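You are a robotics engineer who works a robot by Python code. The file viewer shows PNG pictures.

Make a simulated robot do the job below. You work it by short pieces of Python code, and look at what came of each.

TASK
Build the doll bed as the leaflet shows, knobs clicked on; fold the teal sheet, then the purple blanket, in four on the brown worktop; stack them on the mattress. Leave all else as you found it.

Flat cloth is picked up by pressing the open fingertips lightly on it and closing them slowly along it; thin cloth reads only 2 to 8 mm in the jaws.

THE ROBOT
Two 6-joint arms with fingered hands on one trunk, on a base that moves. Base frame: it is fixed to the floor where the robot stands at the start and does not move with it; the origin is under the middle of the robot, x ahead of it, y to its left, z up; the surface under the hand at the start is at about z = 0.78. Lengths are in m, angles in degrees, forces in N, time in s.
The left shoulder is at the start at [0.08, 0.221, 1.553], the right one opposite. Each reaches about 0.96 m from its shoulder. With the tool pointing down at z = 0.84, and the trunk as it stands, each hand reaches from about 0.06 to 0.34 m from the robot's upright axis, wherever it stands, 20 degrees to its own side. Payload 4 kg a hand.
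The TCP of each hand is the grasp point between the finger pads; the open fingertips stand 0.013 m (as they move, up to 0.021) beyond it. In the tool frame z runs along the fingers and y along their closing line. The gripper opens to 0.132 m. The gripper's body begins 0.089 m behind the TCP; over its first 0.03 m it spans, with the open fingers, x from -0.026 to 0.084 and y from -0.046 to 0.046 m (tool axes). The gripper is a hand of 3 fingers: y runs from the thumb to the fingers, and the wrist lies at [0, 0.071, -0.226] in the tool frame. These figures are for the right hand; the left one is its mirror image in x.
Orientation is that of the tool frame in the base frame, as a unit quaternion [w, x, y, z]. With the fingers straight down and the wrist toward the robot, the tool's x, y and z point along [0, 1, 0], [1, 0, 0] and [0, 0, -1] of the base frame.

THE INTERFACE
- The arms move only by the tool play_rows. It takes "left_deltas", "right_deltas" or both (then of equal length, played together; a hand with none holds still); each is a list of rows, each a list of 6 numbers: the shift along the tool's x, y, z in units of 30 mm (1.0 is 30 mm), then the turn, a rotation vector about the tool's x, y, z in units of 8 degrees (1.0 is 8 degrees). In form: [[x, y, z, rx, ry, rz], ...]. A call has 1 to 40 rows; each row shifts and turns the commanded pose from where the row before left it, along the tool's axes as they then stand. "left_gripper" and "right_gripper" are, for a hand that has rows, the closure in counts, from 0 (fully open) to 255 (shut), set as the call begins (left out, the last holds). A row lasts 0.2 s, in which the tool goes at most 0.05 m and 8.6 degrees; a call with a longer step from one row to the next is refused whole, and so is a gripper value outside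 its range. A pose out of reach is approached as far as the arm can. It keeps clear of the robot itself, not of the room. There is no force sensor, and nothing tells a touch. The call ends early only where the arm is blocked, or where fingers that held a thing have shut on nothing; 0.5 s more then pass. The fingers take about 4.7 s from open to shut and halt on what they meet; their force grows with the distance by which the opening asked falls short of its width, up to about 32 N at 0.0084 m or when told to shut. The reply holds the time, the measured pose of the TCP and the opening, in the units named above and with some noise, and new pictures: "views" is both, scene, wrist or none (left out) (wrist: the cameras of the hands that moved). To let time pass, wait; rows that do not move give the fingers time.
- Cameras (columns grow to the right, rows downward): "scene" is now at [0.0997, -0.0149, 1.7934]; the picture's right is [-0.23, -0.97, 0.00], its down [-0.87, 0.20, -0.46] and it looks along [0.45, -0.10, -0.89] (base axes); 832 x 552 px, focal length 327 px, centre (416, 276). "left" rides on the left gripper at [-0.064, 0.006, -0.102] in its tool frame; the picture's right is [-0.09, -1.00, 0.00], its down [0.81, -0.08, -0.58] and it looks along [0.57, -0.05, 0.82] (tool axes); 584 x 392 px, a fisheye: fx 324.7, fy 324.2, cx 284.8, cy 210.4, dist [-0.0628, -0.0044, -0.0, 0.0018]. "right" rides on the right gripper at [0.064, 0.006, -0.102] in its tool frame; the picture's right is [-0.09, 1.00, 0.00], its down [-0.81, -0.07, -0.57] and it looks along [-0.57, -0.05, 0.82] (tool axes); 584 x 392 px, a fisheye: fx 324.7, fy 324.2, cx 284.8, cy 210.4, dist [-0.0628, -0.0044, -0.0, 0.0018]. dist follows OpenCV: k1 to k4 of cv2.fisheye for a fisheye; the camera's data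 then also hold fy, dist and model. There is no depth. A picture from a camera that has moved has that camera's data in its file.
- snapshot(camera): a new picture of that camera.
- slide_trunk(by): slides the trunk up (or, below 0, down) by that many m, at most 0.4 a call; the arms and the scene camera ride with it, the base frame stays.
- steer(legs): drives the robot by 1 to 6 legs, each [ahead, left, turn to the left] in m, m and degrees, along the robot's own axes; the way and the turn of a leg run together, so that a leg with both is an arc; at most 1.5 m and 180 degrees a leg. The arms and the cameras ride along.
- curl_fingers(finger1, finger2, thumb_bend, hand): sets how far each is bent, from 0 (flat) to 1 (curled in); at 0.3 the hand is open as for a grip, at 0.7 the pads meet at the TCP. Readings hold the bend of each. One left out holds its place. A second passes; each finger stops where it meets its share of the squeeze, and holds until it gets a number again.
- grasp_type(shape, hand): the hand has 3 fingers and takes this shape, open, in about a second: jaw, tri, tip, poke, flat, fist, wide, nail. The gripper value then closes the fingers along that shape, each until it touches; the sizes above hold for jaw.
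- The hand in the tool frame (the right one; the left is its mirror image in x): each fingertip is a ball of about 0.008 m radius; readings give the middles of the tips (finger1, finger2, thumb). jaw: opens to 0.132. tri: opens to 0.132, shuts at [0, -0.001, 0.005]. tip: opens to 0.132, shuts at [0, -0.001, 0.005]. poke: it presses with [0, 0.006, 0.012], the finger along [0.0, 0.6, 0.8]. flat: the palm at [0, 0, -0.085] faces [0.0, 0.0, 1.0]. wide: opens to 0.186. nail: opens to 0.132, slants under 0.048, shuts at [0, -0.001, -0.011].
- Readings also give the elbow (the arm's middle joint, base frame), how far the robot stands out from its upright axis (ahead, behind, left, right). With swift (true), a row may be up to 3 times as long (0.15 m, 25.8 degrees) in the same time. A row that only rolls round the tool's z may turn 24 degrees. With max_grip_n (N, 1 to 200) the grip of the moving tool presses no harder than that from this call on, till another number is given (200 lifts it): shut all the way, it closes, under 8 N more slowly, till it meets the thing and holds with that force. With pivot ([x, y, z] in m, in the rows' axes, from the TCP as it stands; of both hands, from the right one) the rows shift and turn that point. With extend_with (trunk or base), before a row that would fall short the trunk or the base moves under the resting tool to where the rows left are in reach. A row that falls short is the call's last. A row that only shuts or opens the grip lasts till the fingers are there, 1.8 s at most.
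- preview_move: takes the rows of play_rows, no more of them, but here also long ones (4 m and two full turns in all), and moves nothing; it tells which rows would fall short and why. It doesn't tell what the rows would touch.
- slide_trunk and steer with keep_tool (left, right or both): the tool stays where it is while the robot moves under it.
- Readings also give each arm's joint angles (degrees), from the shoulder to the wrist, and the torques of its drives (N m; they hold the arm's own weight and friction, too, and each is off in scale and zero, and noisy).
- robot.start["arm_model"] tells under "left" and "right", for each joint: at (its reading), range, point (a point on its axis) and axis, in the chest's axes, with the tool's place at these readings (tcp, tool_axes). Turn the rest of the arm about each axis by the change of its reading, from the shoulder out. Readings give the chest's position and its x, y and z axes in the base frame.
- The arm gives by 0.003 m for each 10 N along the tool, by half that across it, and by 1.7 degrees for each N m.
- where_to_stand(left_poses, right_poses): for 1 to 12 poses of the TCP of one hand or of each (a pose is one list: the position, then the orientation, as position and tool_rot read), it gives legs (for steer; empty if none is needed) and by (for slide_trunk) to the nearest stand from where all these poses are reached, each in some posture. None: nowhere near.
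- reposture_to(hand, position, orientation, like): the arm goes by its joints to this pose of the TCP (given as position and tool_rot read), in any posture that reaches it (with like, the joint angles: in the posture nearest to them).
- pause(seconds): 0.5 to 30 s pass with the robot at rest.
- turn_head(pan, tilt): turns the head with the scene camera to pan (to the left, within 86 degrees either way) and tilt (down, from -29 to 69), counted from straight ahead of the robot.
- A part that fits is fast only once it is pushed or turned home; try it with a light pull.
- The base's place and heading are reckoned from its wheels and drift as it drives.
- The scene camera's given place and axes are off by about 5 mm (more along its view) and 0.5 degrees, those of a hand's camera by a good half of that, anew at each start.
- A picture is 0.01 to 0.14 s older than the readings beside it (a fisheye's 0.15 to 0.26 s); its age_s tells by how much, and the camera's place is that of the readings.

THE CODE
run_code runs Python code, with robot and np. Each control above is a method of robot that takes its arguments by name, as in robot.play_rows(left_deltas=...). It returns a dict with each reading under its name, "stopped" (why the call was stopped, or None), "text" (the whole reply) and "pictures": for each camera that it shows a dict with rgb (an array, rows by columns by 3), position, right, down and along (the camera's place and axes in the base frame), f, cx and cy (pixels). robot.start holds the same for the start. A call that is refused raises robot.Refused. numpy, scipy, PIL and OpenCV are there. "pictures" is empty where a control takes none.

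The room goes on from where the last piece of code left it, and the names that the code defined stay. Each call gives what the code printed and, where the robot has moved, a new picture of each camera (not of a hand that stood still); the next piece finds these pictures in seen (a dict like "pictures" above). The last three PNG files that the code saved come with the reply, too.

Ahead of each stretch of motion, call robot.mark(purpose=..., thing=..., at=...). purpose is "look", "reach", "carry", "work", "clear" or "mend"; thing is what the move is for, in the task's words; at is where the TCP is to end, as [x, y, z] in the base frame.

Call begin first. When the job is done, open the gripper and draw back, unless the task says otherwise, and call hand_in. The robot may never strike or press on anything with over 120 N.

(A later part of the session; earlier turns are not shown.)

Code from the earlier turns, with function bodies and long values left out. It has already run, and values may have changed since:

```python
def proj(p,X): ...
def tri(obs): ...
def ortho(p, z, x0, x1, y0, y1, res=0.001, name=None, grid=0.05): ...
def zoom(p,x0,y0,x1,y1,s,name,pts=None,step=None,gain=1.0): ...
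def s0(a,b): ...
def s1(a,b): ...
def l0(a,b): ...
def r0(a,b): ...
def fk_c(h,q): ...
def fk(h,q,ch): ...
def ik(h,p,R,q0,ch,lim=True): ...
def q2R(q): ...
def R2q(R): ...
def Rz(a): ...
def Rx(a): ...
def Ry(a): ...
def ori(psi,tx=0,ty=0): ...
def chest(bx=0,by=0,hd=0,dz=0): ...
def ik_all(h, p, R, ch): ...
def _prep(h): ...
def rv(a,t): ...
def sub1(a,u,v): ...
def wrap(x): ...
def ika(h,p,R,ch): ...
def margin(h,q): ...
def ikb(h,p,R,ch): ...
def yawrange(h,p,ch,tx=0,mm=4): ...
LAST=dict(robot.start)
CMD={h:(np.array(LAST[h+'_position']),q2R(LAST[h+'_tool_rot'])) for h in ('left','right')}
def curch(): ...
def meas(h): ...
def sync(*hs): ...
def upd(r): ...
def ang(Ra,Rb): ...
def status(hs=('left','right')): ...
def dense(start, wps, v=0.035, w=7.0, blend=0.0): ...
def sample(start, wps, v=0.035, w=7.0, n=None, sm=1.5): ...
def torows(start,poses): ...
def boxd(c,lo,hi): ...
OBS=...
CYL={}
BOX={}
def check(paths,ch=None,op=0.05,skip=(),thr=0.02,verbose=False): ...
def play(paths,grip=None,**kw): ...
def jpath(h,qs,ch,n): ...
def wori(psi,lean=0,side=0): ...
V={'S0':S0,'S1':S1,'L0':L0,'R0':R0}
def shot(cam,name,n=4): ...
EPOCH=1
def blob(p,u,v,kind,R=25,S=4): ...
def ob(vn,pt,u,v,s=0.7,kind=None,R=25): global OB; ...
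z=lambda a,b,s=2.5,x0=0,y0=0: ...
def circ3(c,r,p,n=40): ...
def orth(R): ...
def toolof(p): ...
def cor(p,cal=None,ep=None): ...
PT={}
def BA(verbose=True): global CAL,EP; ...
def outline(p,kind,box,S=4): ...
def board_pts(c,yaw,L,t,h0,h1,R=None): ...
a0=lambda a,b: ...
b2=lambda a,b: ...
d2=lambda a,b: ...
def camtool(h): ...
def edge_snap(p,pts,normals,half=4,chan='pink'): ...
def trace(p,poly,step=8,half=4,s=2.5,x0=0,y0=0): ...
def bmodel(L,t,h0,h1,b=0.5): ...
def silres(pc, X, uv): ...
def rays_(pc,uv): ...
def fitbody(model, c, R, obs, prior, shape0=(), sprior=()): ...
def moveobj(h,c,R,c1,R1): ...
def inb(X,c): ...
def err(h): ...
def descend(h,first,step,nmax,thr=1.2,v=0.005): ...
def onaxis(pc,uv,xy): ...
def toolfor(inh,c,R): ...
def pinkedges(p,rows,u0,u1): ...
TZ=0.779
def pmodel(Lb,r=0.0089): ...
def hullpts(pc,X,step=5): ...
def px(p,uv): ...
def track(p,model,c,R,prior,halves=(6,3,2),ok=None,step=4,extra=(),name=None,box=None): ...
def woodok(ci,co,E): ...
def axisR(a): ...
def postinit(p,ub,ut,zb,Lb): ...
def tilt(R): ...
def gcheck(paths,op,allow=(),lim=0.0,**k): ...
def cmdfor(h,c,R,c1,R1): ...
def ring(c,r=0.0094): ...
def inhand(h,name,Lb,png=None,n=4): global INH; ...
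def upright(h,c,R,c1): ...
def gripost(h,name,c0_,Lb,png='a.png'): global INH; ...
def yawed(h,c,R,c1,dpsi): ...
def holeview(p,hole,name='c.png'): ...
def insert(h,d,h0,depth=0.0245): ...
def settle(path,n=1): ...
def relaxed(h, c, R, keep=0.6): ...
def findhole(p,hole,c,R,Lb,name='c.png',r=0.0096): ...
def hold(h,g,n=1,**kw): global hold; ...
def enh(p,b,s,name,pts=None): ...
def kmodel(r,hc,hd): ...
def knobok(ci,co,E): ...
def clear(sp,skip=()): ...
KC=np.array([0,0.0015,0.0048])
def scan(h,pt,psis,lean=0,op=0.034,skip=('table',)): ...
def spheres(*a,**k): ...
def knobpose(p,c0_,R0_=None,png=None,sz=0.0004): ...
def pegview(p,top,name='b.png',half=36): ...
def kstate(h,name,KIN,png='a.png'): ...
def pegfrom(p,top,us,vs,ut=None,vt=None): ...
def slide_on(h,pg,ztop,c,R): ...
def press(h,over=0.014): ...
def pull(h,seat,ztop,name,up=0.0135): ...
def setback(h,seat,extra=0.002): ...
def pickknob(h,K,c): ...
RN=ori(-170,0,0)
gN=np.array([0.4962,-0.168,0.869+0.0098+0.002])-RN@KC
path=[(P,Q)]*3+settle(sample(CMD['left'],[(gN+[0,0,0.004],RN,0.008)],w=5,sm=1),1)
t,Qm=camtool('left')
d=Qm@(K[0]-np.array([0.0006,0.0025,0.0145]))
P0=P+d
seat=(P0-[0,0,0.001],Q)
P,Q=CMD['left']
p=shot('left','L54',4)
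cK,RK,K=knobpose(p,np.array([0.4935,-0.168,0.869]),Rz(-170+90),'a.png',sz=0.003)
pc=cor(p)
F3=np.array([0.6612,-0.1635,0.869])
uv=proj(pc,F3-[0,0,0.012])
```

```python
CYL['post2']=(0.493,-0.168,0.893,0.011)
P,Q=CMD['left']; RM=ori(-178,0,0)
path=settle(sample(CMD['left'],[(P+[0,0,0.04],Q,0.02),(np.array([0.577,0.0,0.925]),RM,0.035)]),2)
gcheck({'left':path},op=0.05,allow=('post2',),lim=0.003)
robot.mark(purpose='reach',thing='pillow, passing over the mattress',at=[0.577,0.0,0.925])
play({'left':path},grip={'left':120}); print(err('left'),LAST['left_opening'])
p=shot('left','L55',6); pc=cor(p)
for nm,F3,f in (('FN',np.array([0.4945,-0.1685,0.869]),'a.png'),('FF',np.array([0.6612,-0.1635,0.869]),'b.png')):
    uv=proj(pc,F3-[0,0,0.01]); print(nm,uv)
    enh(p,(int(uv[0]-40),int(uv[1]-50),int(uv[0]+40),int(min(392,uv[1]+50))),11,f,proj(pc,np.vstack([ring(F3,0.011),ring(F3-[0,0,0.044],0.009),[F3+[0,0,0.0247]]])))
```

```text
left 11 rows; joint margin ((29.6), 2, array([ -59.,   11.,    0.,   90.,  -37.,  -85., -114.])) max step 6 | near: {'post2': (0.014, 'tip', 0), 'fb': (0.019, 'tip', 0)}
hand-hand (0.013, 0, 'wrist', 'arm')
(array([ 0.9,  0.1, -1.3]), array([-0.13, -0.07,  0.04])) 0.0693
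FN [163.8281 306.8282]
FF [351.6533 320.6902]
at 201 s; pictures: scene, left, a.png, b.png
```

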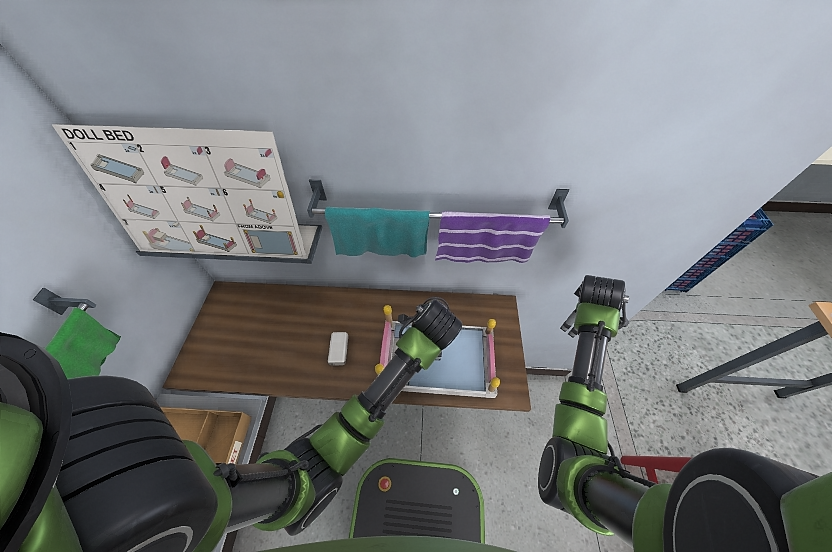

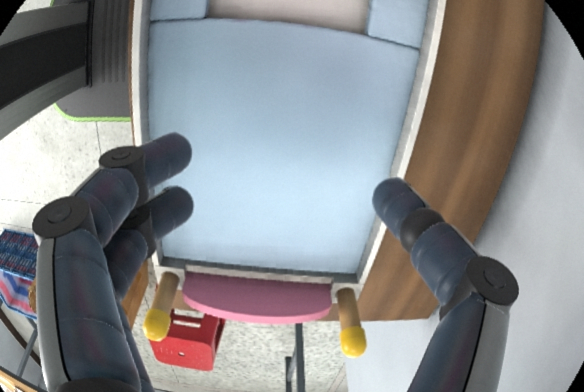

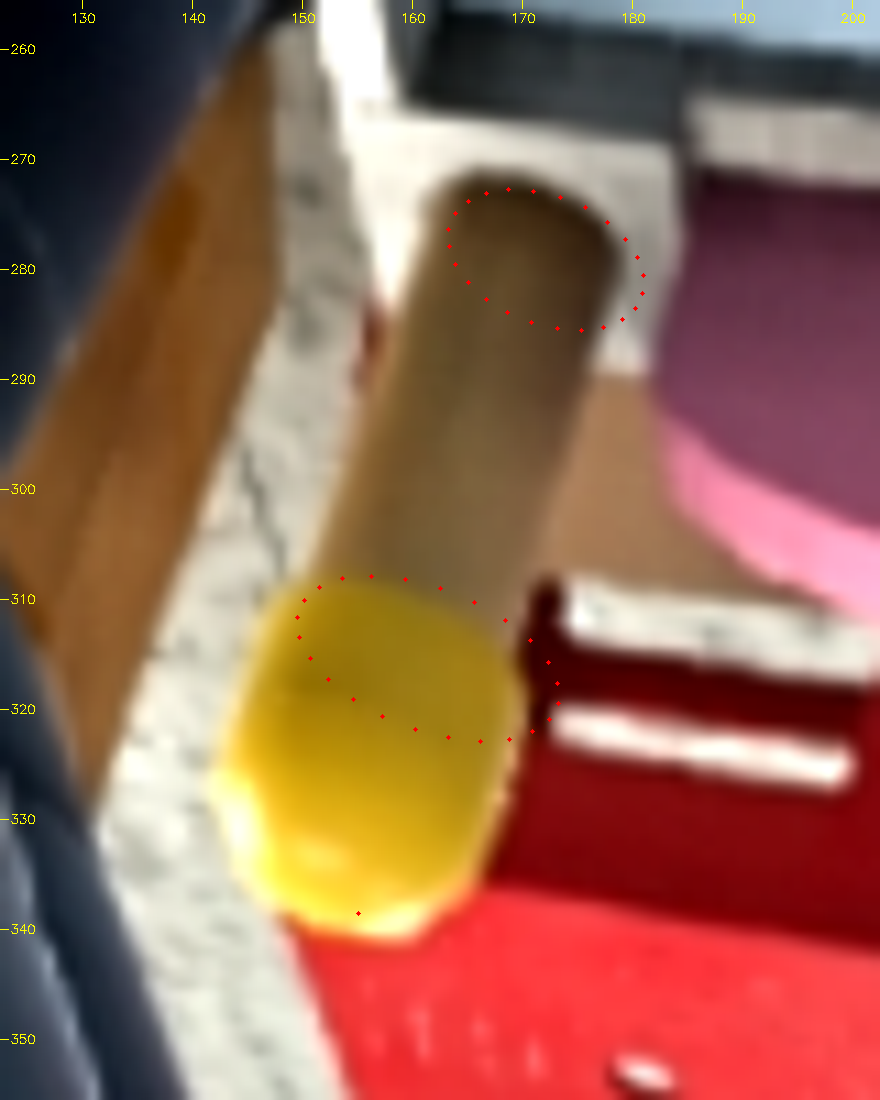

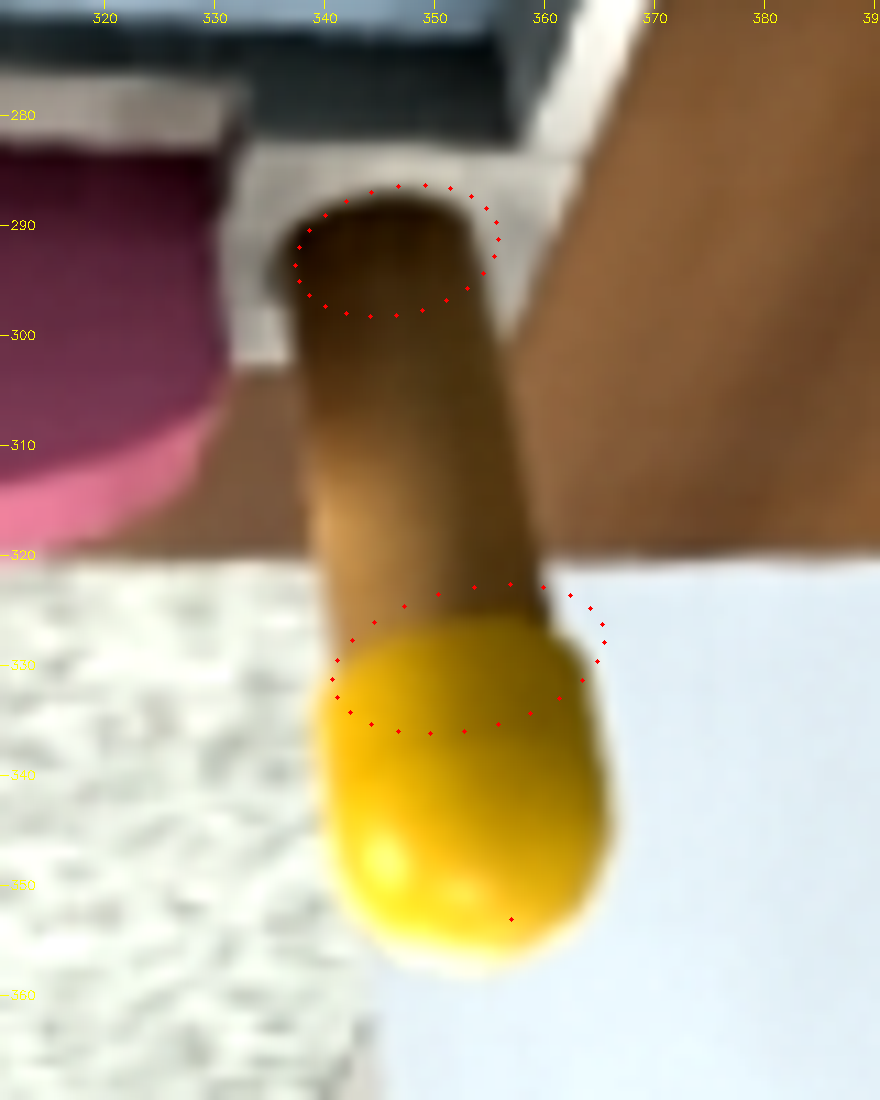

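```python
zoom(V['L55'],130,0,450,80,3.6,'a.png')
zoom(V['L40'],60,20,300,160,4.8,'b.png')
zoom(V['L46'],410,0,560,110,7,'c.png')
```

```text
at 201 s; pictures: a.png, b.png, c.png
```

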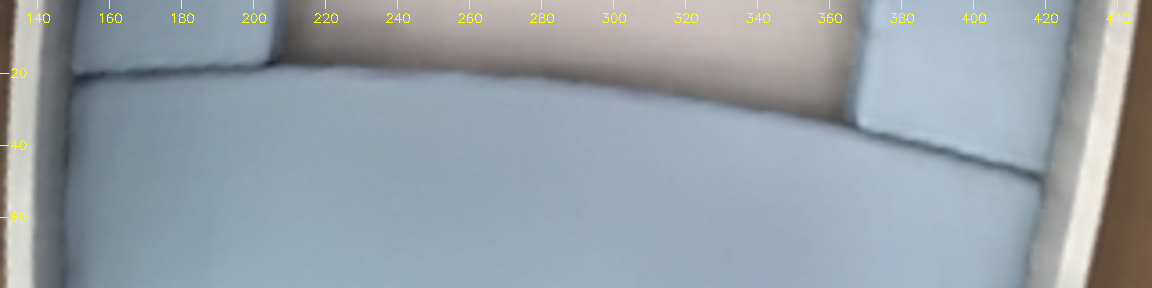

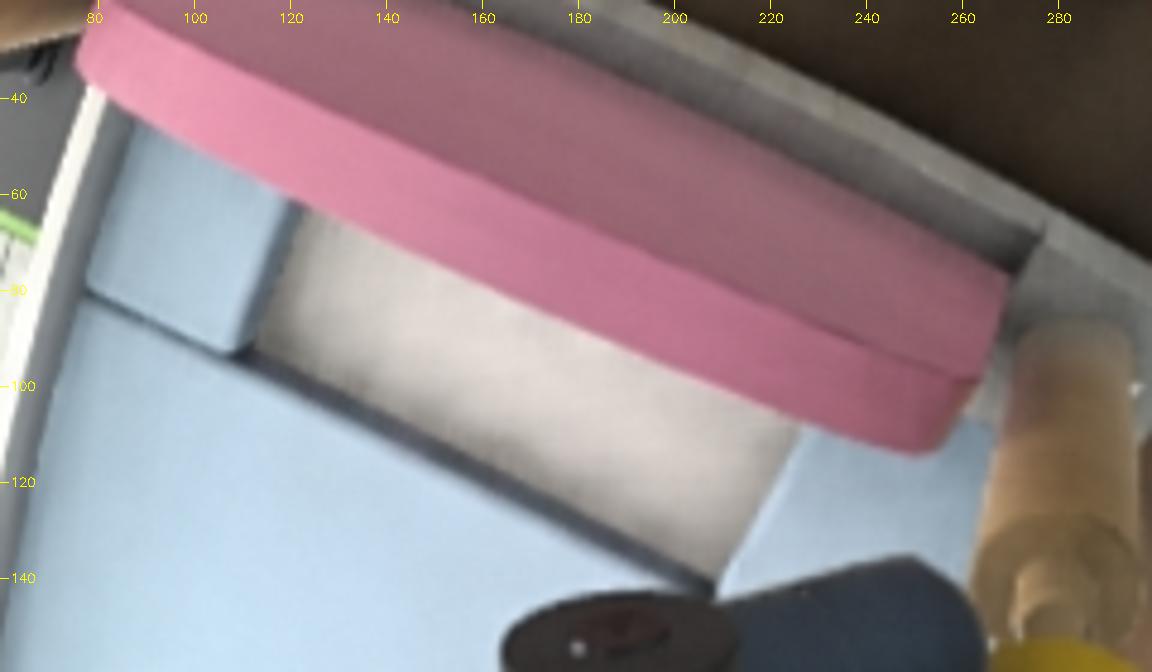

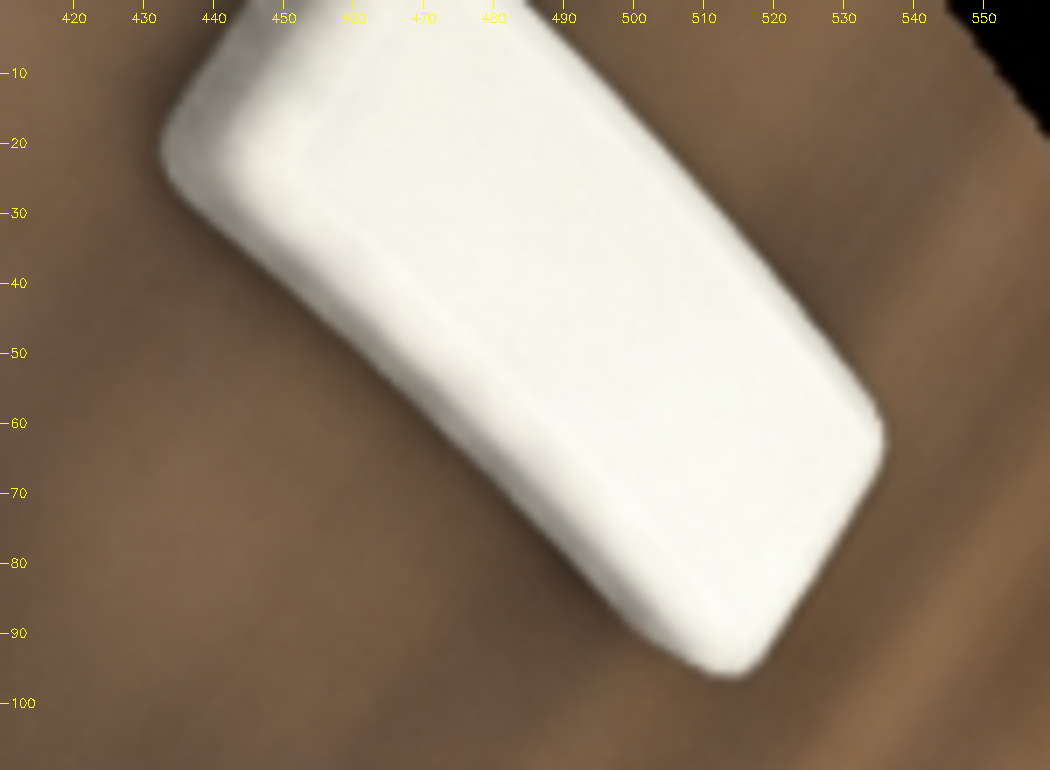

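```python
print(list(V.keys()))
print(tri([(cor(V['L55']),204.5,18.3),(cor(V['L40']),107,93.7)]))
print(tri([(cor(V['L55']),367.5,35.5),(cor(V['L40']),208.5,144.3)]))
print(tri([(cor(V['L55']),150,21.3),(cor(V['L40']),77,80)]))
```

```text
['S0', 'S1', 'L0', 'R0', 'S2', 'L1', 'R1', 'L2', 'R2', 'S3', 'L3', 'L4', 'R3', 'S4', 'L5', 'R4', 'L6', 'R5', 'L7', 'R6', 'R7', 'L8', 'S5', 'R8', 'R9', 'R10', 'L9', 'S6', 'R11', 'L10', 'R12', 'R13', 'L11', 'R14', 'L12', 'R15', 'R16', 'L13', 'R17', 'R18', 'L14', 'R19', 'L15', 'L16', 'L17', 'L18', 'R20', 'L19', 'R21', 'R22', 'R23', 'R24', 'R25', 'L20', 'L21', 'L22', 'L23', 'L24', 'L25', 'L26', 'L27', 'L28', 'L29', 'L30', 'R26', 'L31', 'R27', 'L32', 'R28', 'L33', 'R29', 'R30', 'R31', 'R32', 'R33', 'R34', 'R35', 'Lx', 'R36', 'R37', 'L40', 'R38', 'L41', 'L42', 'L43', 'L44', 'L45', 'L46', 'L47', 'L48', 'L49', 'L50', 'L51', 'L52', 'L53', 'L54', 'L55']
(array([0.5214, 0.0574, 0.816 ]), [array([0.2, 0.1]), array([-0.1, -0.1])])
(array([0.6252, 0.0593, 0.8124]), [array([-0.1, -0.1]), array([0.1, 0.1])])
(array([0.4848, 0.0563, 0.8176]), [array([0.8, 0.2]), array([-0.5, -0.3])])
at 201 s; pictures: none, as the robot has not moved
```

```python
def pmodel(L,W,H,r):
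    o=[]
    dirs=[np.array([np.cos(e)*np.cos(a),np.cos(e)*np.sin(a),np.sin(e)]) for e in np.radians([0,30,60,90]) for a in np.radians([0,30,60,90])]
    for sx in (-1,1):
        for sy in (-1,1):
            for sz in (-1,1):
                s=np.array([sx,sy,sz]); o+= [s*(np.array([L/2-r,W/2-r,H/2-r])+r*d)+[0,0,H/2] for d in dirs]
    return np.array(o)
def white_edges(p,c,R,sh,hf,step=4):
    pc=cor(p); P_,N=hullpts(pc,pmodel(*sh)@R.T+c,step); m=(P_[:,0]>8)&(P_[:,0]<575)&(P_[:,1]>6)&(P_[:,1]<384); P_,N=P_[m],N[m]
    if len(P_)<3: return None
    E=edge_snap(p,P_,N,hf); ci=px(p,E-3*N); co=px(p,E+3*N)
    g=(ci.sum(1)-co.sum(1)>45)&(co[:,0]>co[:,2]+12)&(ci[:,2]>0.78*ci[:,0])
    return (pc,E[g])
cP=np.array([0.583,0.281,TZ]); RP=Rz(6); sh=np.array([0.095,0.047,0.026,0.006])
for hf in (12,8,5,3,2):
    obs=[o for o in (white_edges(V[n],cP,RP,sh,hf) for n in ('L43','L44','L45','L46','L47','L48')) if o is not None and len(o[1])>3]
    cP,RP,sh=fitbody(pmodel,np.r_[cP[:2],TZ],Rz(np.degrees(np.arctan2(RP[1,0],RP[0,0]))),obs,[.01,.01,.0005,.002,.002,.2],sh,[.01,.01,.01,.002])
    print(cP,np.degrees(np.arctan2(RP[1,0],RP[0,0])),sh,[len(o[1]) for o in obs])
X=pmodel(*sh)@RP.T+cP
zoom(V['L45'],410,0,560,110,6,'a.png',proj(cor(V['L45']),X)); zoom(V['L48'],0,0,150,140,6,'b.png',proj(cor(V['L48']),X))
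ortho(cor(V['L23']),0.815,0.46,0.69,0.02,0.16,0.00025,'c.png',0.02) if False else None
for n,p_ in V.items():
    if p_['cam']=='scene': continue
    uv=proj(cor(p_),np.array([[0.52,0.113,0.815],[0.62,0.116,0.815]])); 
    if (uv[:,0]>10).all() and (uv[:,0]<574).all() and (uv[:,1]>5).all() and (uv[:,1]<387).all(): print(n,np.round(cor(p_)['position'],3),np.round(uv).tolist())
```

```text
rms 0.49 px sd mm [0.2 0.1 0.6] deg [0.11 0.11 0.16]
[0.5792 0.2769 0.778 ] 6.796733012959828 [0.0972 0.0494 0.0294 0.0073] [22, 41, 55, 58, 57, 12]
rms 0.53 px sd mm [0.2 0.1 0.5] deg [0.11 0.11 0.12]
[0.5792 0.2769 0.7781] 6.732895889194722 [0.0974 0.0495 0.0295 0.0076] [25, 58, 55, 60, 59, 12]
rms 0.55 px sd mm [0.2 0.1 0.5] deg [0.11 0.11 0.12]
[0.5792 0.2769 0.7781] 6.7340111263675375 [0.0973 0.0494 0.0296 0.0076] [26, 60, 55, 60, 59, 12]
rms 0.49 px sd mm [0.2 0.1 0.5] deg [0.11 0.11 0.12]
[0.5792 0.2769 0.7781] 6.726519917619557 [0.0973 0.0494 0.0297 0.0076] [26, 60, 55, 60, 59, 14]
rms 0.41 px sd mm [0.2 0.1 0.5] deg [0.11 0.11 0.12]
[0.5792 0.2769 0.7781] 6.733794989894605 [0.0974 0.0495 0.0295 0.0076] [26, 60, 55, 60, 59, 14]
L1 [0.569 0.238 1.07 ] [[169.0, 128.0], [274.0, 167.0]]
R1 [ 0.569 -0.273  1.074] [[435.0, 296.0], [370.0, 321.0]]
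R2 [ 0.569 -0.273  1.074] [[435.0, 296.0], [370.0, 321.0]]
R3 [ 0.569 -0.273  1.074] [[435.0, 296.0], [370.0, 321.0]]
R4 [ 0.569 -0.273  1.074] [[435.0, 296.0], [370.0, 321.0]]
L6 [0.476 0.127 0.939] [[271.0, 6.0], [261.0, 168.0]]
R5 [ 0.569 -0.273  1.074] [[435.0, 296.0], [370.0, 321.0]]
L7 [0.476 0.127 0.927] [[266.0, 15.0], [258.0, 183.0]]
R6 [ 0.569 -0.273  1.074] [[435.0, 296.0], [370.0, 321.0]]
R7 [ 0.734 -0.117  0.947] [[552.0, 379.0], [472.0, 374.0]]
L8 [0.43  0.236 1.031] [[198.0, 193.0], [261.0, 271.0]]
L9 [0.43  0.236 1.031] [[198.0, 193.0], [261.0, 271.0]]
L10 [0.429 0.236 1.031] [[198.0, 194.0], [261.0, 271.0]]
L11 [0.429 0.237 1.031] [[197.0, 195.0], [260.0, 272.0]]
L12 [0.429 0.236 1.031] [[198.0, 194.0], [261.0, 272.0]]
L13 [0.429 0.236 1.031] [[198.0, 194.0], [261.0, 272.0]]
L14 [0.428 0.233 0.952] [[160.0, 256.0], [239.0, 339.0]]
L15 [0.428 0.233 0.952] [[160.0, 256.0], [239.0, 339.0]]
L16 [0.438 0.157 1.003] [[291.0, 169.0], [335.0, 275.0]]
L17 [0.435 0.154 1.001] [[287.0, 172.0], [332.0, 277.0]]
L18 [0.436 0.154 0.974] [[284.0, 192.0], [334.0, 301.0]]
L19 [0.431 0.292 0.937] [[122.0, 304.0], [212.0, 369.0]]
L20 [0.431 0.292 0.938] [[122.0, 303.0], [212.0, 368.0]]
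L40 [0.622 0.185 1.055] [[131.0, 35.0], [237.0, 86.0]]
R38 [ 0.614 -0.425  1.024] [[558.0, 289.0], [515.0, 324.0]]
L41 [0.621 0.187 1.038] [[123.0, 41.0], [235.0, 96.0]]
L42 [0.622 0.187 1.023] [[113.0, 44.0], [230.0, 101.0]]
L43 [0.587 0.249 0.927] [[51.0, 217.0], [210.0, 289.0]]
L44 [0.586 0.251 0.892] [[23.0, 263.0], [201.0, 346.0]]
L45 [0.458 0.18  1.055] [[313.0, 131.0], [402.0, 194.0]]
L46 [0.455 0.181 1.031] [[315.0, 144.0], [409.0, 210.0]]
L47 [0.455 0.181 1.033] [[315.0, 142.0], [408.0, 208.0]]
at 201 s; pictures: a.png, b.png
```

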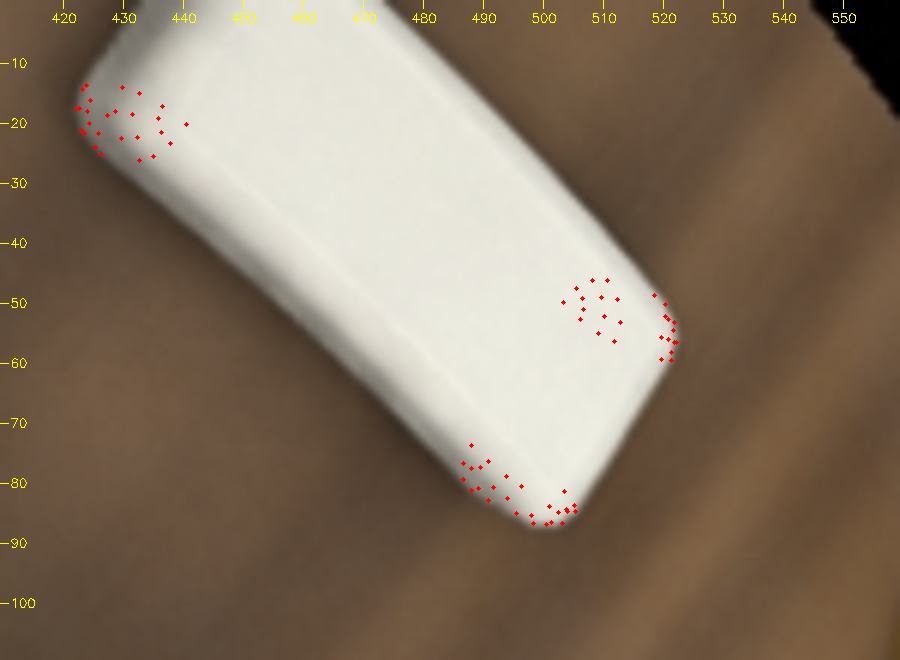

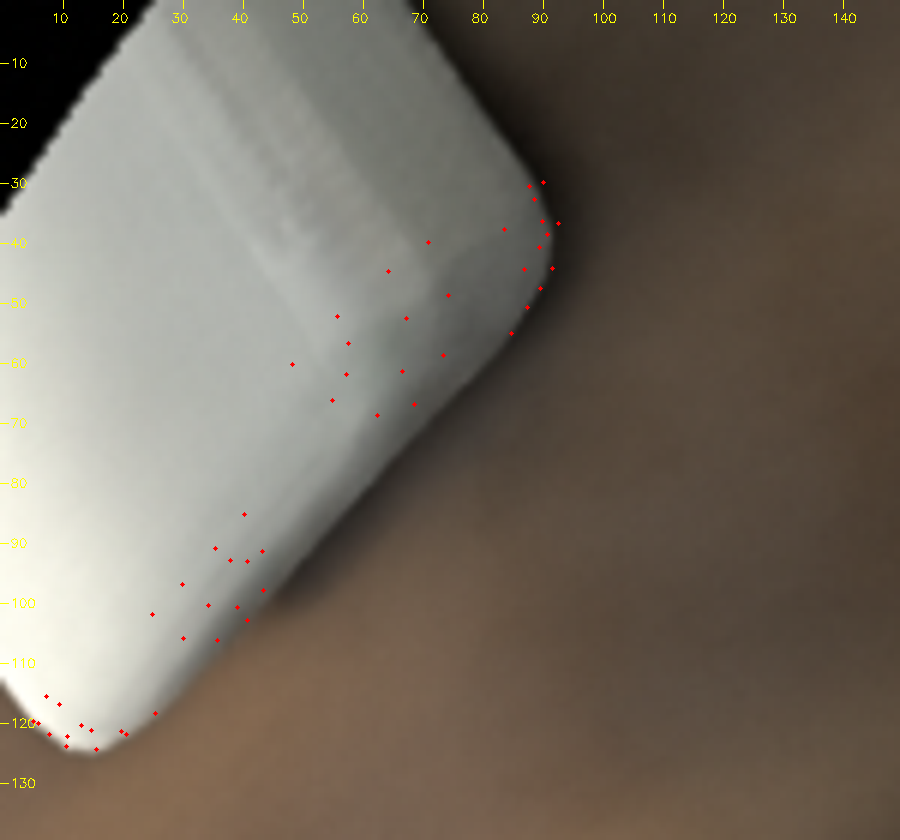

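```python
ortho(cor(V['L1']),0.815,0.47,0.68,0.03,0.16,0.0002,'a.png',0.01)
ortho(cor(V['L6']),0.815,0.47,0.68,0.03,0.16,0.0002,'b.png',0.01)
zoom(V['L1'],110,90,330,230,5,'c.png')
```

```text
at 201 s; pictures: a.png, b.png, c.png
```

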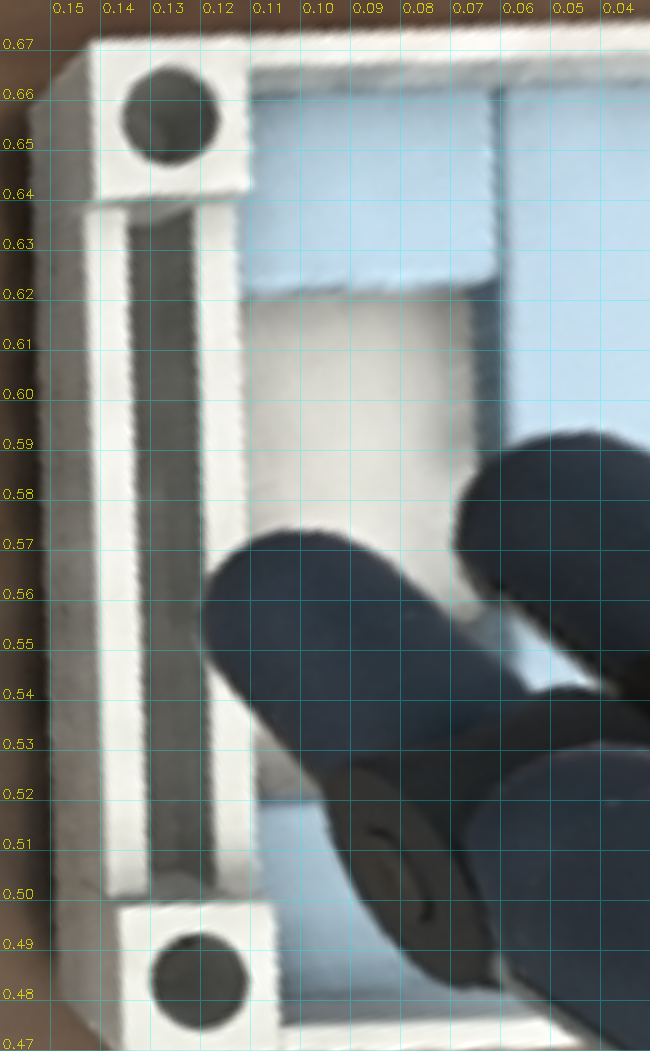

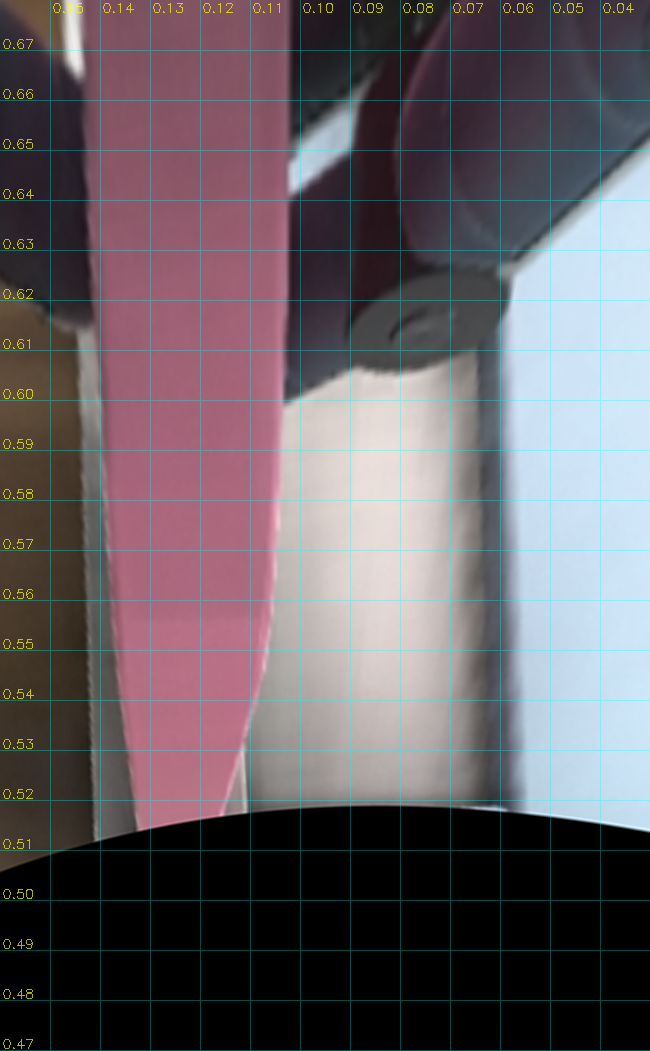

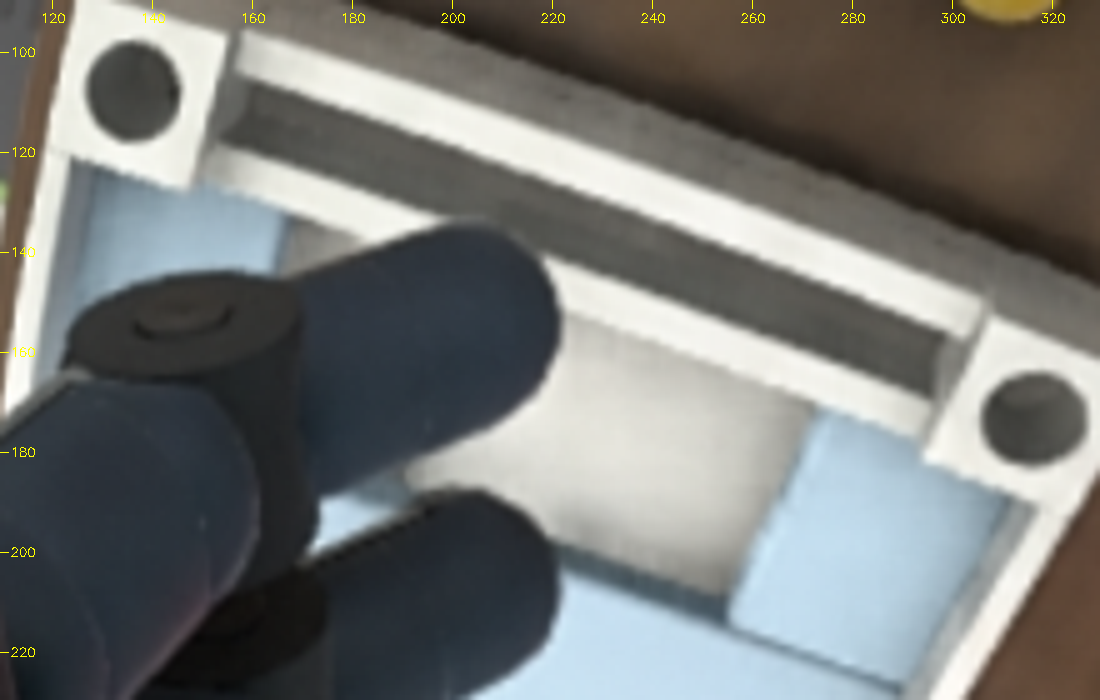

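```python
BOXbak=dict(BOX); print(BOX,OBS)
for ln in (0,5):
    scan('left',[0.5792,0.2769,TZ+0.02],[-165,-170,-173.3],lean=ln,op=0.10)
    scan('left',[0.5792,0.2769,TZ+0.15],[-165,-170,-173.3],lean=ln,op=0.10)
    scan('left',[0.571,0.0855,0.8046+0.02],[-178],lean=ln,op=0.11)
    scan('left',[0.571,0.0855,0.8046+0.12],[-178],lean=ln,op=0.11)
for ty in (-5,5):
    R_=ori(-173.3,0,ty); print(ty,margin('left',ikb('left',np.array([0.5792,0.2769,TZ+0.025]),R_,curch())))
scan('right',[0.5792,0.2769,TZ+0.02],[186.7],op=0.10)
scan('right',[0.571,0.0855,0.8246],[182],op=0.11)
```

```text
{'pillow': ([0.528, 0.248, 0.779], [0.638, 0.312, 0.81])} {'shelf': ([-0.13, 0.31, 1.05], [0, 0.78, 1.095]), 'leaf': ([-0.12, 0.32, 1.09], [0, 0.76, 1.39]), 'teal': ([-0.085, 0.02, 1.043], [0, 0.3, 1.23]), 'purple': ([-0.09, -0.29, 1.056], [0, 0.02, 1.23])}
left -165 0 m 3 elbow 94 {'pillow': (-0.009, 'tip')}
left -170 0 m -5 elbow 94 {'pillow': (-0.008, 'tip')}
left -173.3 0 m -5 elbow 94 {'pillow': (-0.007, 'tip')}
left -165 0 m 0 elbow 116 {}
left -170 0 m -6 elbow 116 {}
left -173.3 0 m -6 elbow 116 {}
left -178 0 m 25 elbow 96 {'post1': (0.012, 'knuckle'), 'hb': (0.012, 'knuckle'), 'bed': (0.006, 'tip')}
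left -178 0 m 19 elbow 113 {}
left -165 5 m 5 elbow 95 {'pillow': (-0.009, 'tip')}
left -170 5 m -5 elbow 95 {'pillow': (-0.008, 'tip')}
left -173.3 5 m -4 elbow 95 {'pillow': (-0.007, 'tip')}
left -165 5 m 1 elbow 117 {}
left -170 5 m -6 elbow 117 {}
left -173.3 5 m -5 elbow 117 {}
left -178 5 m 30 elbow 97 {'post1': (0.01, 'knuckle'), 'bed': (0.006, 'tip')}
left -178 5 m 22 elbow 114 {}
-5 -5.506619606501033
5 0.673933198102759
right 186.7 unreach
right 182 0 m 44 elbow 79 {'post1': (0.012, 'knuckle'), 'hb': (0.012, 'knuckle'), 'bed': (0.006, 'tip')}
at 201 s; pictures: none, as the robot has not moved
```

```python
print(LAST['text'])
ps=shot('scene','S7',6); pc=cor(ps)
ortho(pc,0.0,-0.3,0.9,-0.7,0.9,0.0015,'a.png',0.1)
ortho(pc,TZ,0.0,0.9,-0.4,0.9,0.0012,'b.png',0.1)
zoom(ps,300,170,590,280,4,'c.png')
```

```text
time: 201.3
left_position: [0.5774, -0.0018, 0.9247]
left_tool_rot: [0.0, 0.719, -0.695, 0.001]
left_opening: 0.0693
left_shape: jaw
left_bend: [0.49, 0.49, 0.49]
left_fingertips: [[-0.0125, 0.0415, 0.0057], [0.0122, 0.0429, 0.0061], [-0.0005, -0.0432, 0.0042]]
left_joint angles: [-36.2, 0.1, 0.0, 105.1, -24.6, -73.0, -141.3]
left_joint torques: [-0.42, 10.44, 0.35, 6.54, -0.28, 0.31, -0.09]
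left_elbow: [0.229, 0.198, 1.098]
right_position: [0.6596, -0.3804, 0.921]
right_tool_rot: [0.0, -0.421, 0.907, 0.002]
right_opening: 0.0355
right_shape: jaw
right_bend: [0.59, 0.59, 0.59]
right_fingertips: [[0.0115, 0.0257, 0.0056], [-0.0115, 0.0263, 0.0065], [-0.0005, -0.0268, 0.0039]]
right_joint angles: [15.6, 6.4, 0.0, 97.2, -16.8, -67.2, -153.9]
right_joint torques: [-0.04, 11.83, -0.61, 6.36, -0.33, 0.71, -0.1]
right_elbow: [0.275, -0.243, 1.105]
left joints allow a turn about the tool's z of: [20.0, -70.0]
trunk travel left (down, up): [-0.726, 0.114]
robot x, y, heading: [0.1169, 0.0004, 0.1]
stands out: [0.6, 0.29, 0.32, 0.45]
chest position: [0.1214, -0.0017, 1.4732]
chest axes: [[1.0, 0.0001, -0.0019], [-0.0001, 1.0, 0.0007], [0.0019, -0.0007, 1.0]]
head pan, tilt: [5.0, 55.0]
at 201 s; pictures: a.png, b.png, c.png
```

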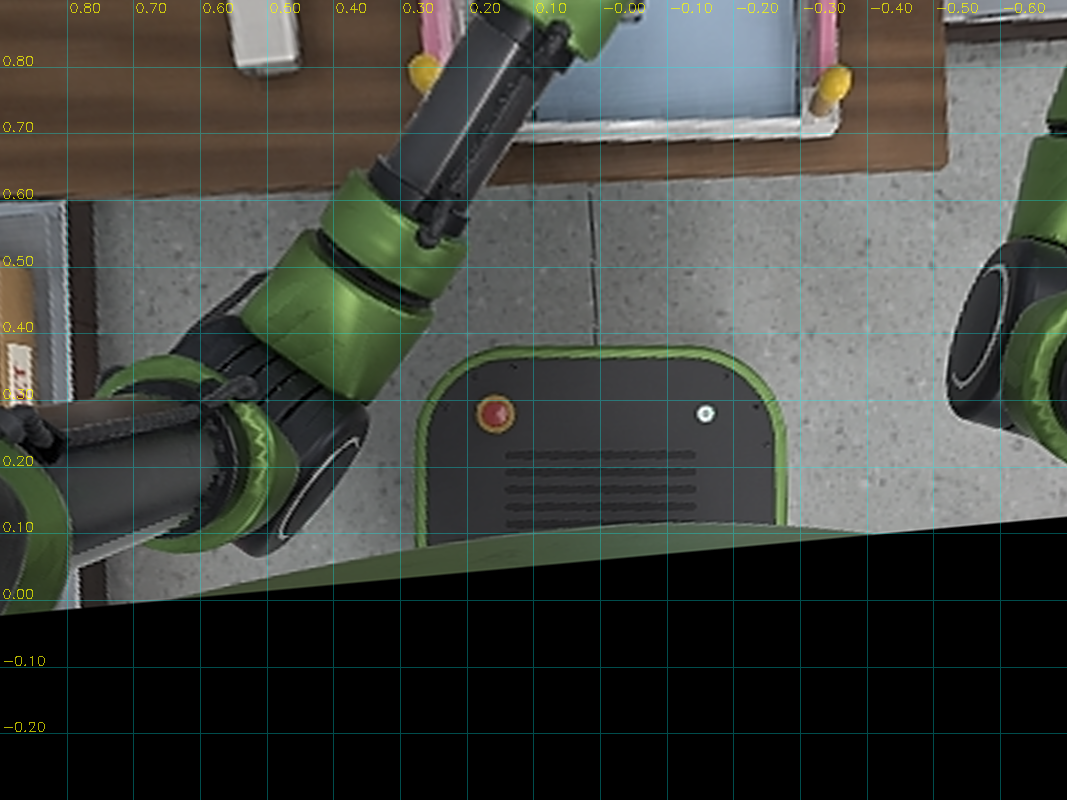

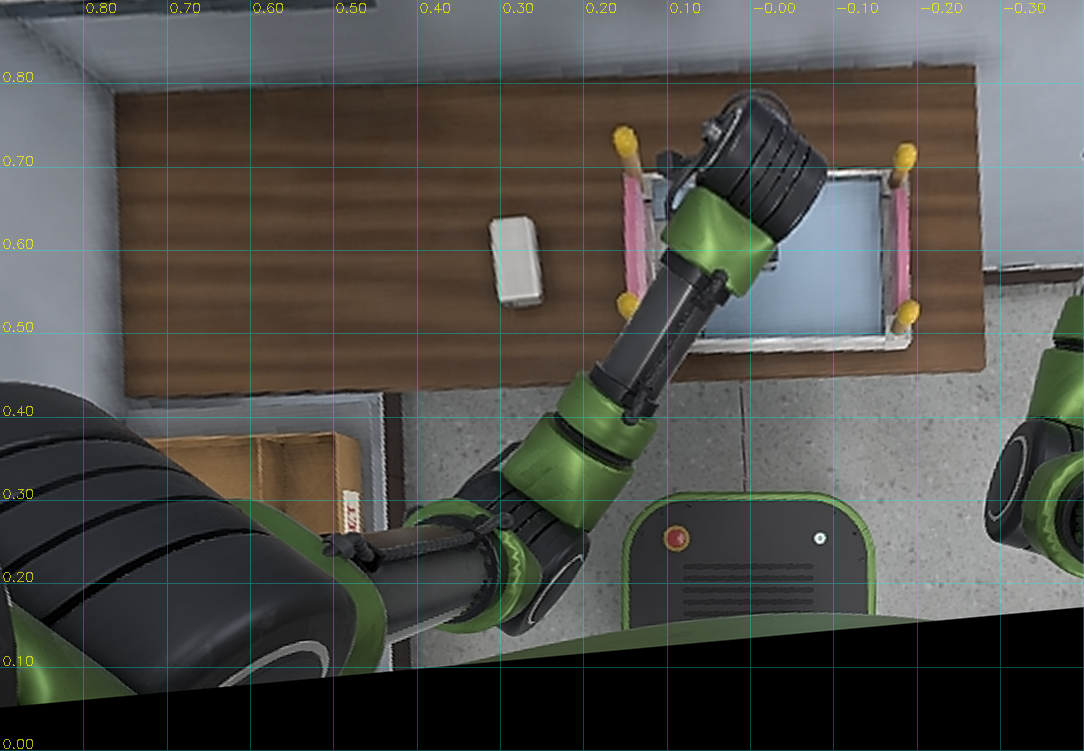

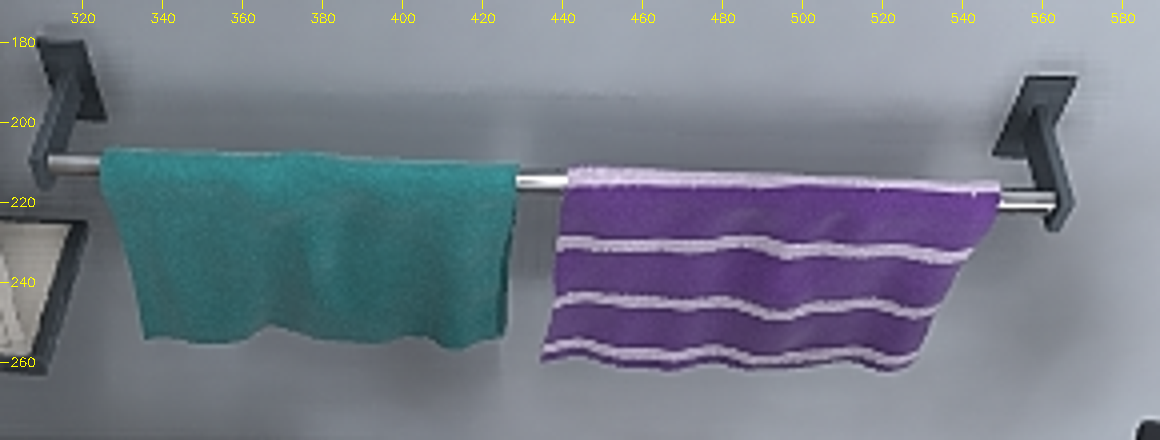

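```python
print(EPOCH)
for n in ('S0','S1','S2','S3','S7'): print(n,V[n]['position'],V[n]['along'])
zoom(V['S0'],60,280,400,552,3,'a.png'); zoom(V['S7'],0,270,340,552,3,'b.png')
```

```text
1
S0 [ 0.0997 -0.0149  1.7934] [ 0.446  -0.1048 -0.8889]
S1 [0.105  0.0479 1.8165] [ 0.5779  0.4054 -0.7083]
S2 [0.2252 0.0059 1.7228] [ 0.5697  0.0503 -0.8203]
S3 [0.2261 0.0055 1.7227] [ 0.5692  0.0503 -0.8206]
S7 [0.2256 0.0047 1.7228] [ 0.5695  0.0507 -0.8204]
at 201 s; pictures: a.png, b.png
```

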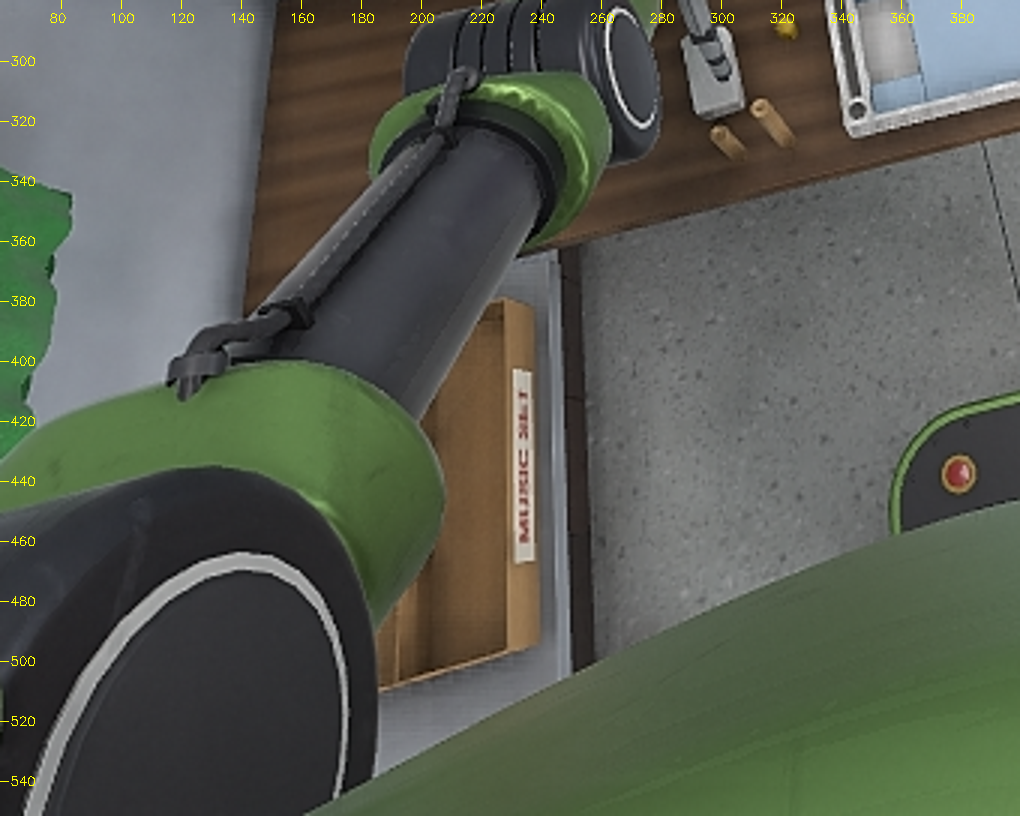

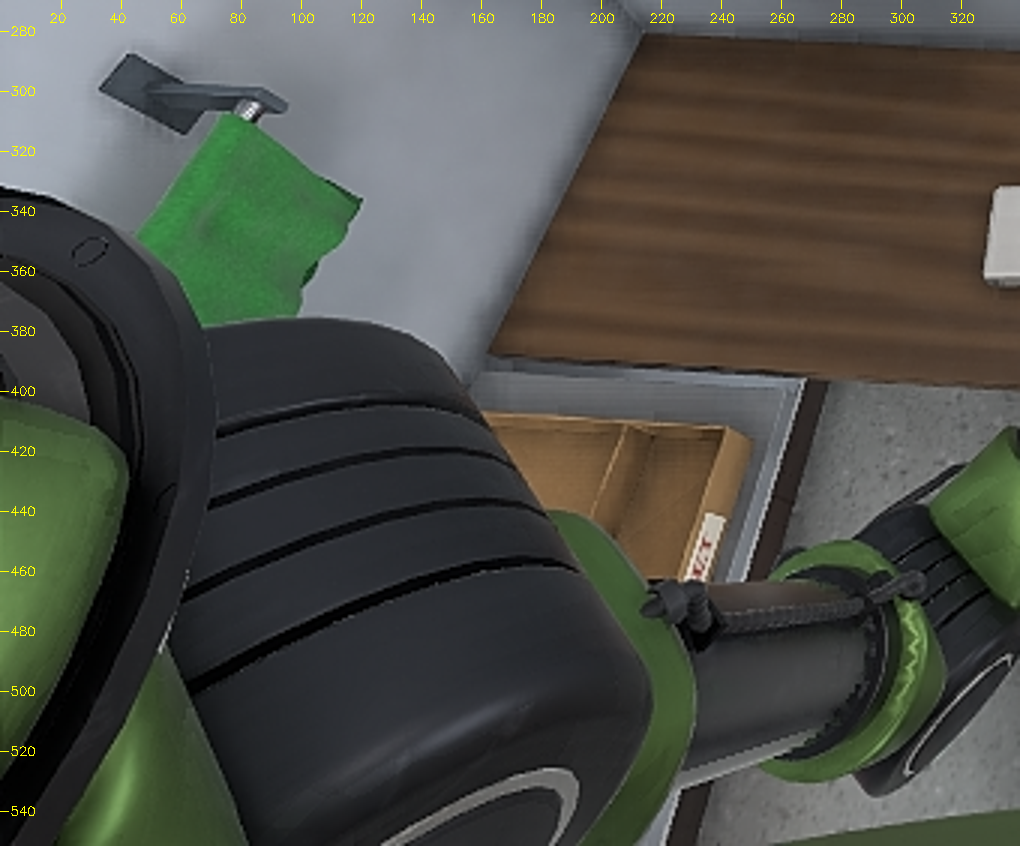

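```python
RPg=ori(-173.3,0,0)
path=sample(CMD['left'],[(np.array([0.577,0.03,0.955]),ori(-177,0,0)),(np.array([0.579,0.127,0.96]),RPg)],v=0.04)
gcheck({'left':path},op=0.12,lim=0.003)
robot.mark(purpose='reach',thing='pillow',at=[0.579,0.277,0.803])
play({'left':path},grip={'left':15})
def rebase(legs,**kw):
    global EPOCH
    off={h:(CMD[h][0]-camtool(h)[0],CMD[h][1]@camtool(h)[1].T) for h in CMD}
    r=upd(robot.steer(legs=legs,**kw)); EPOCH+=1
    for h in CMD:
        t,R=camtool(h); CMD[h]=(t+off[h][0],off[h][1]@R)
    print(r['stopped'],LAST['robot x, y, heading'],LAST['chest position']); return r
r=rebase([[0,0.15,0]]); status()
```

```text
left 5 rows; joint margin ((15.7), 4, array([ -18.,   -6.,    0.,  118.,  -16.,  -75., -156.])) max step 5 | near: {'post1': (0.015, 'tip', 3), 'post4': (0.011, 'tip', 3)}
hand-hand (0.208, 0, 'wrist', 'arm')
None [0.1201, 0.1462, 0.3] [0.1219, 0.1492, 1.4732]
t 205.3 stopped None chest [0.1219, 0.1492, 1.4732]
  left [0.5796 0.2745 0.9596] err mm [ 0.2 -1.4 -0.2] rot err [ 0.42  0.03 -0.18] open 0.1249 q [-18.7, -6.8, 0.0, 118.3, -16.7, -74.9, -156.0] tq [-0.69, 8.89, 0.55, 6.69, -0.19, 0.52, -0.05]
  right [ 0.6601 -0.2307  0.9217] err mm [-0.4 -0.1  1.2] rot err [ 0.2   0.05 -0.3 ] open 0.0355 q [15.6, 6.4, 0.0, 97.2, -16.8, -67.2, -153.9] tq [0.56, 12.92, -0.36, 5.7, -0.27, 0.78, -0.1]
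at 205 s; pictures: scene, right, left
```

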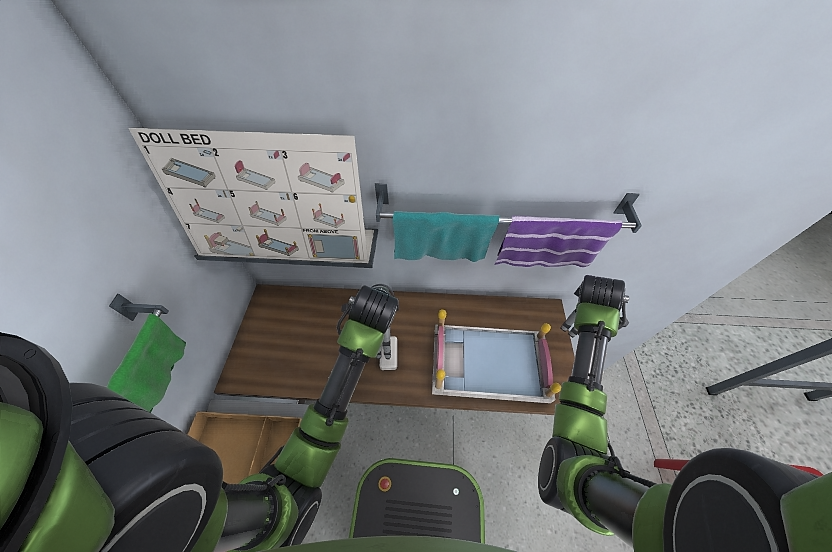

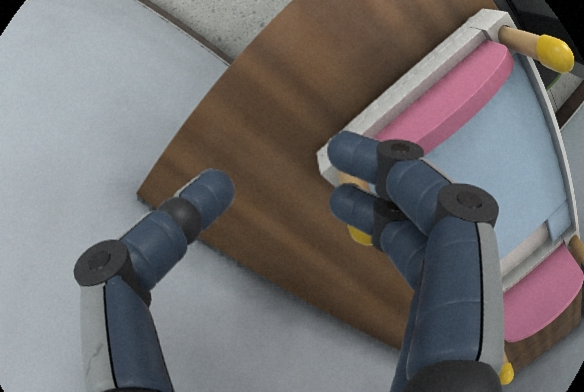

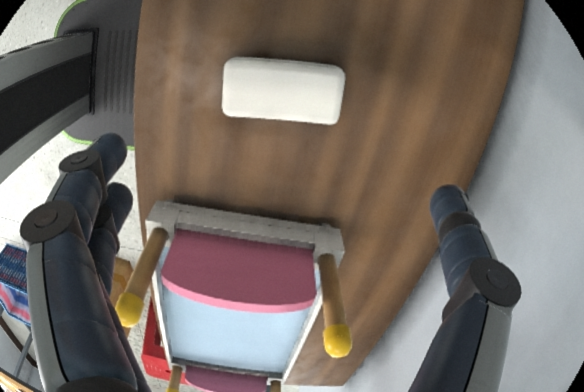

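```python
p=shot('left','L56',4); ps=shot('scene','S8',6)
c_,R_=cP.copy(),RP.copy()
for hf in (8,4,2):
    o=white_edges(p,c_,R_,sh,hf); c_,R_,_=fitbody(lambda:pmodel(*sh),np.r_[c_[:2],cP[2]],Rz(np.degrees(np.arctan2(R_[1,0],R_[0,0]))),[o],[.01,.01,.0005,.002,.002,.2])
print(c_,np.degrees(np.arctan2(R_[1,0],R_[0,0])),c_-cP); cP2,RP2=c_,R_
pc=cor(p)
pts=np.vstack([ring(np.r_[PT[k][:2],0.825],0.009) for k in PT]+[ring(np.r_[PT[k][:2],0.9104],0.011) for k in ('HN','HF')])
zoom(p,100,180,380,392,4.4,'a.png',proj(pc,pts))
zoom(ps,365,175,655,285,4,'c.png')
```

```text
rms 0.16 px sd mm [0.1 0.1 0.5] deg [0.11 0.11 0.2 ]
rms 0.18 px sd mm [0.1 0.1 0.5] deg [0.11 0.11 0.19]
rms 0.17 px sd mm [0.1 0.1 0.5] deg [0.11 0.11 0.19]
[0.5796 0.2766 0.7792] 6.74103402309613 [ 0.0005 -0.0003  0.0011]
at 205 s; pictures: a.png, c.png
```

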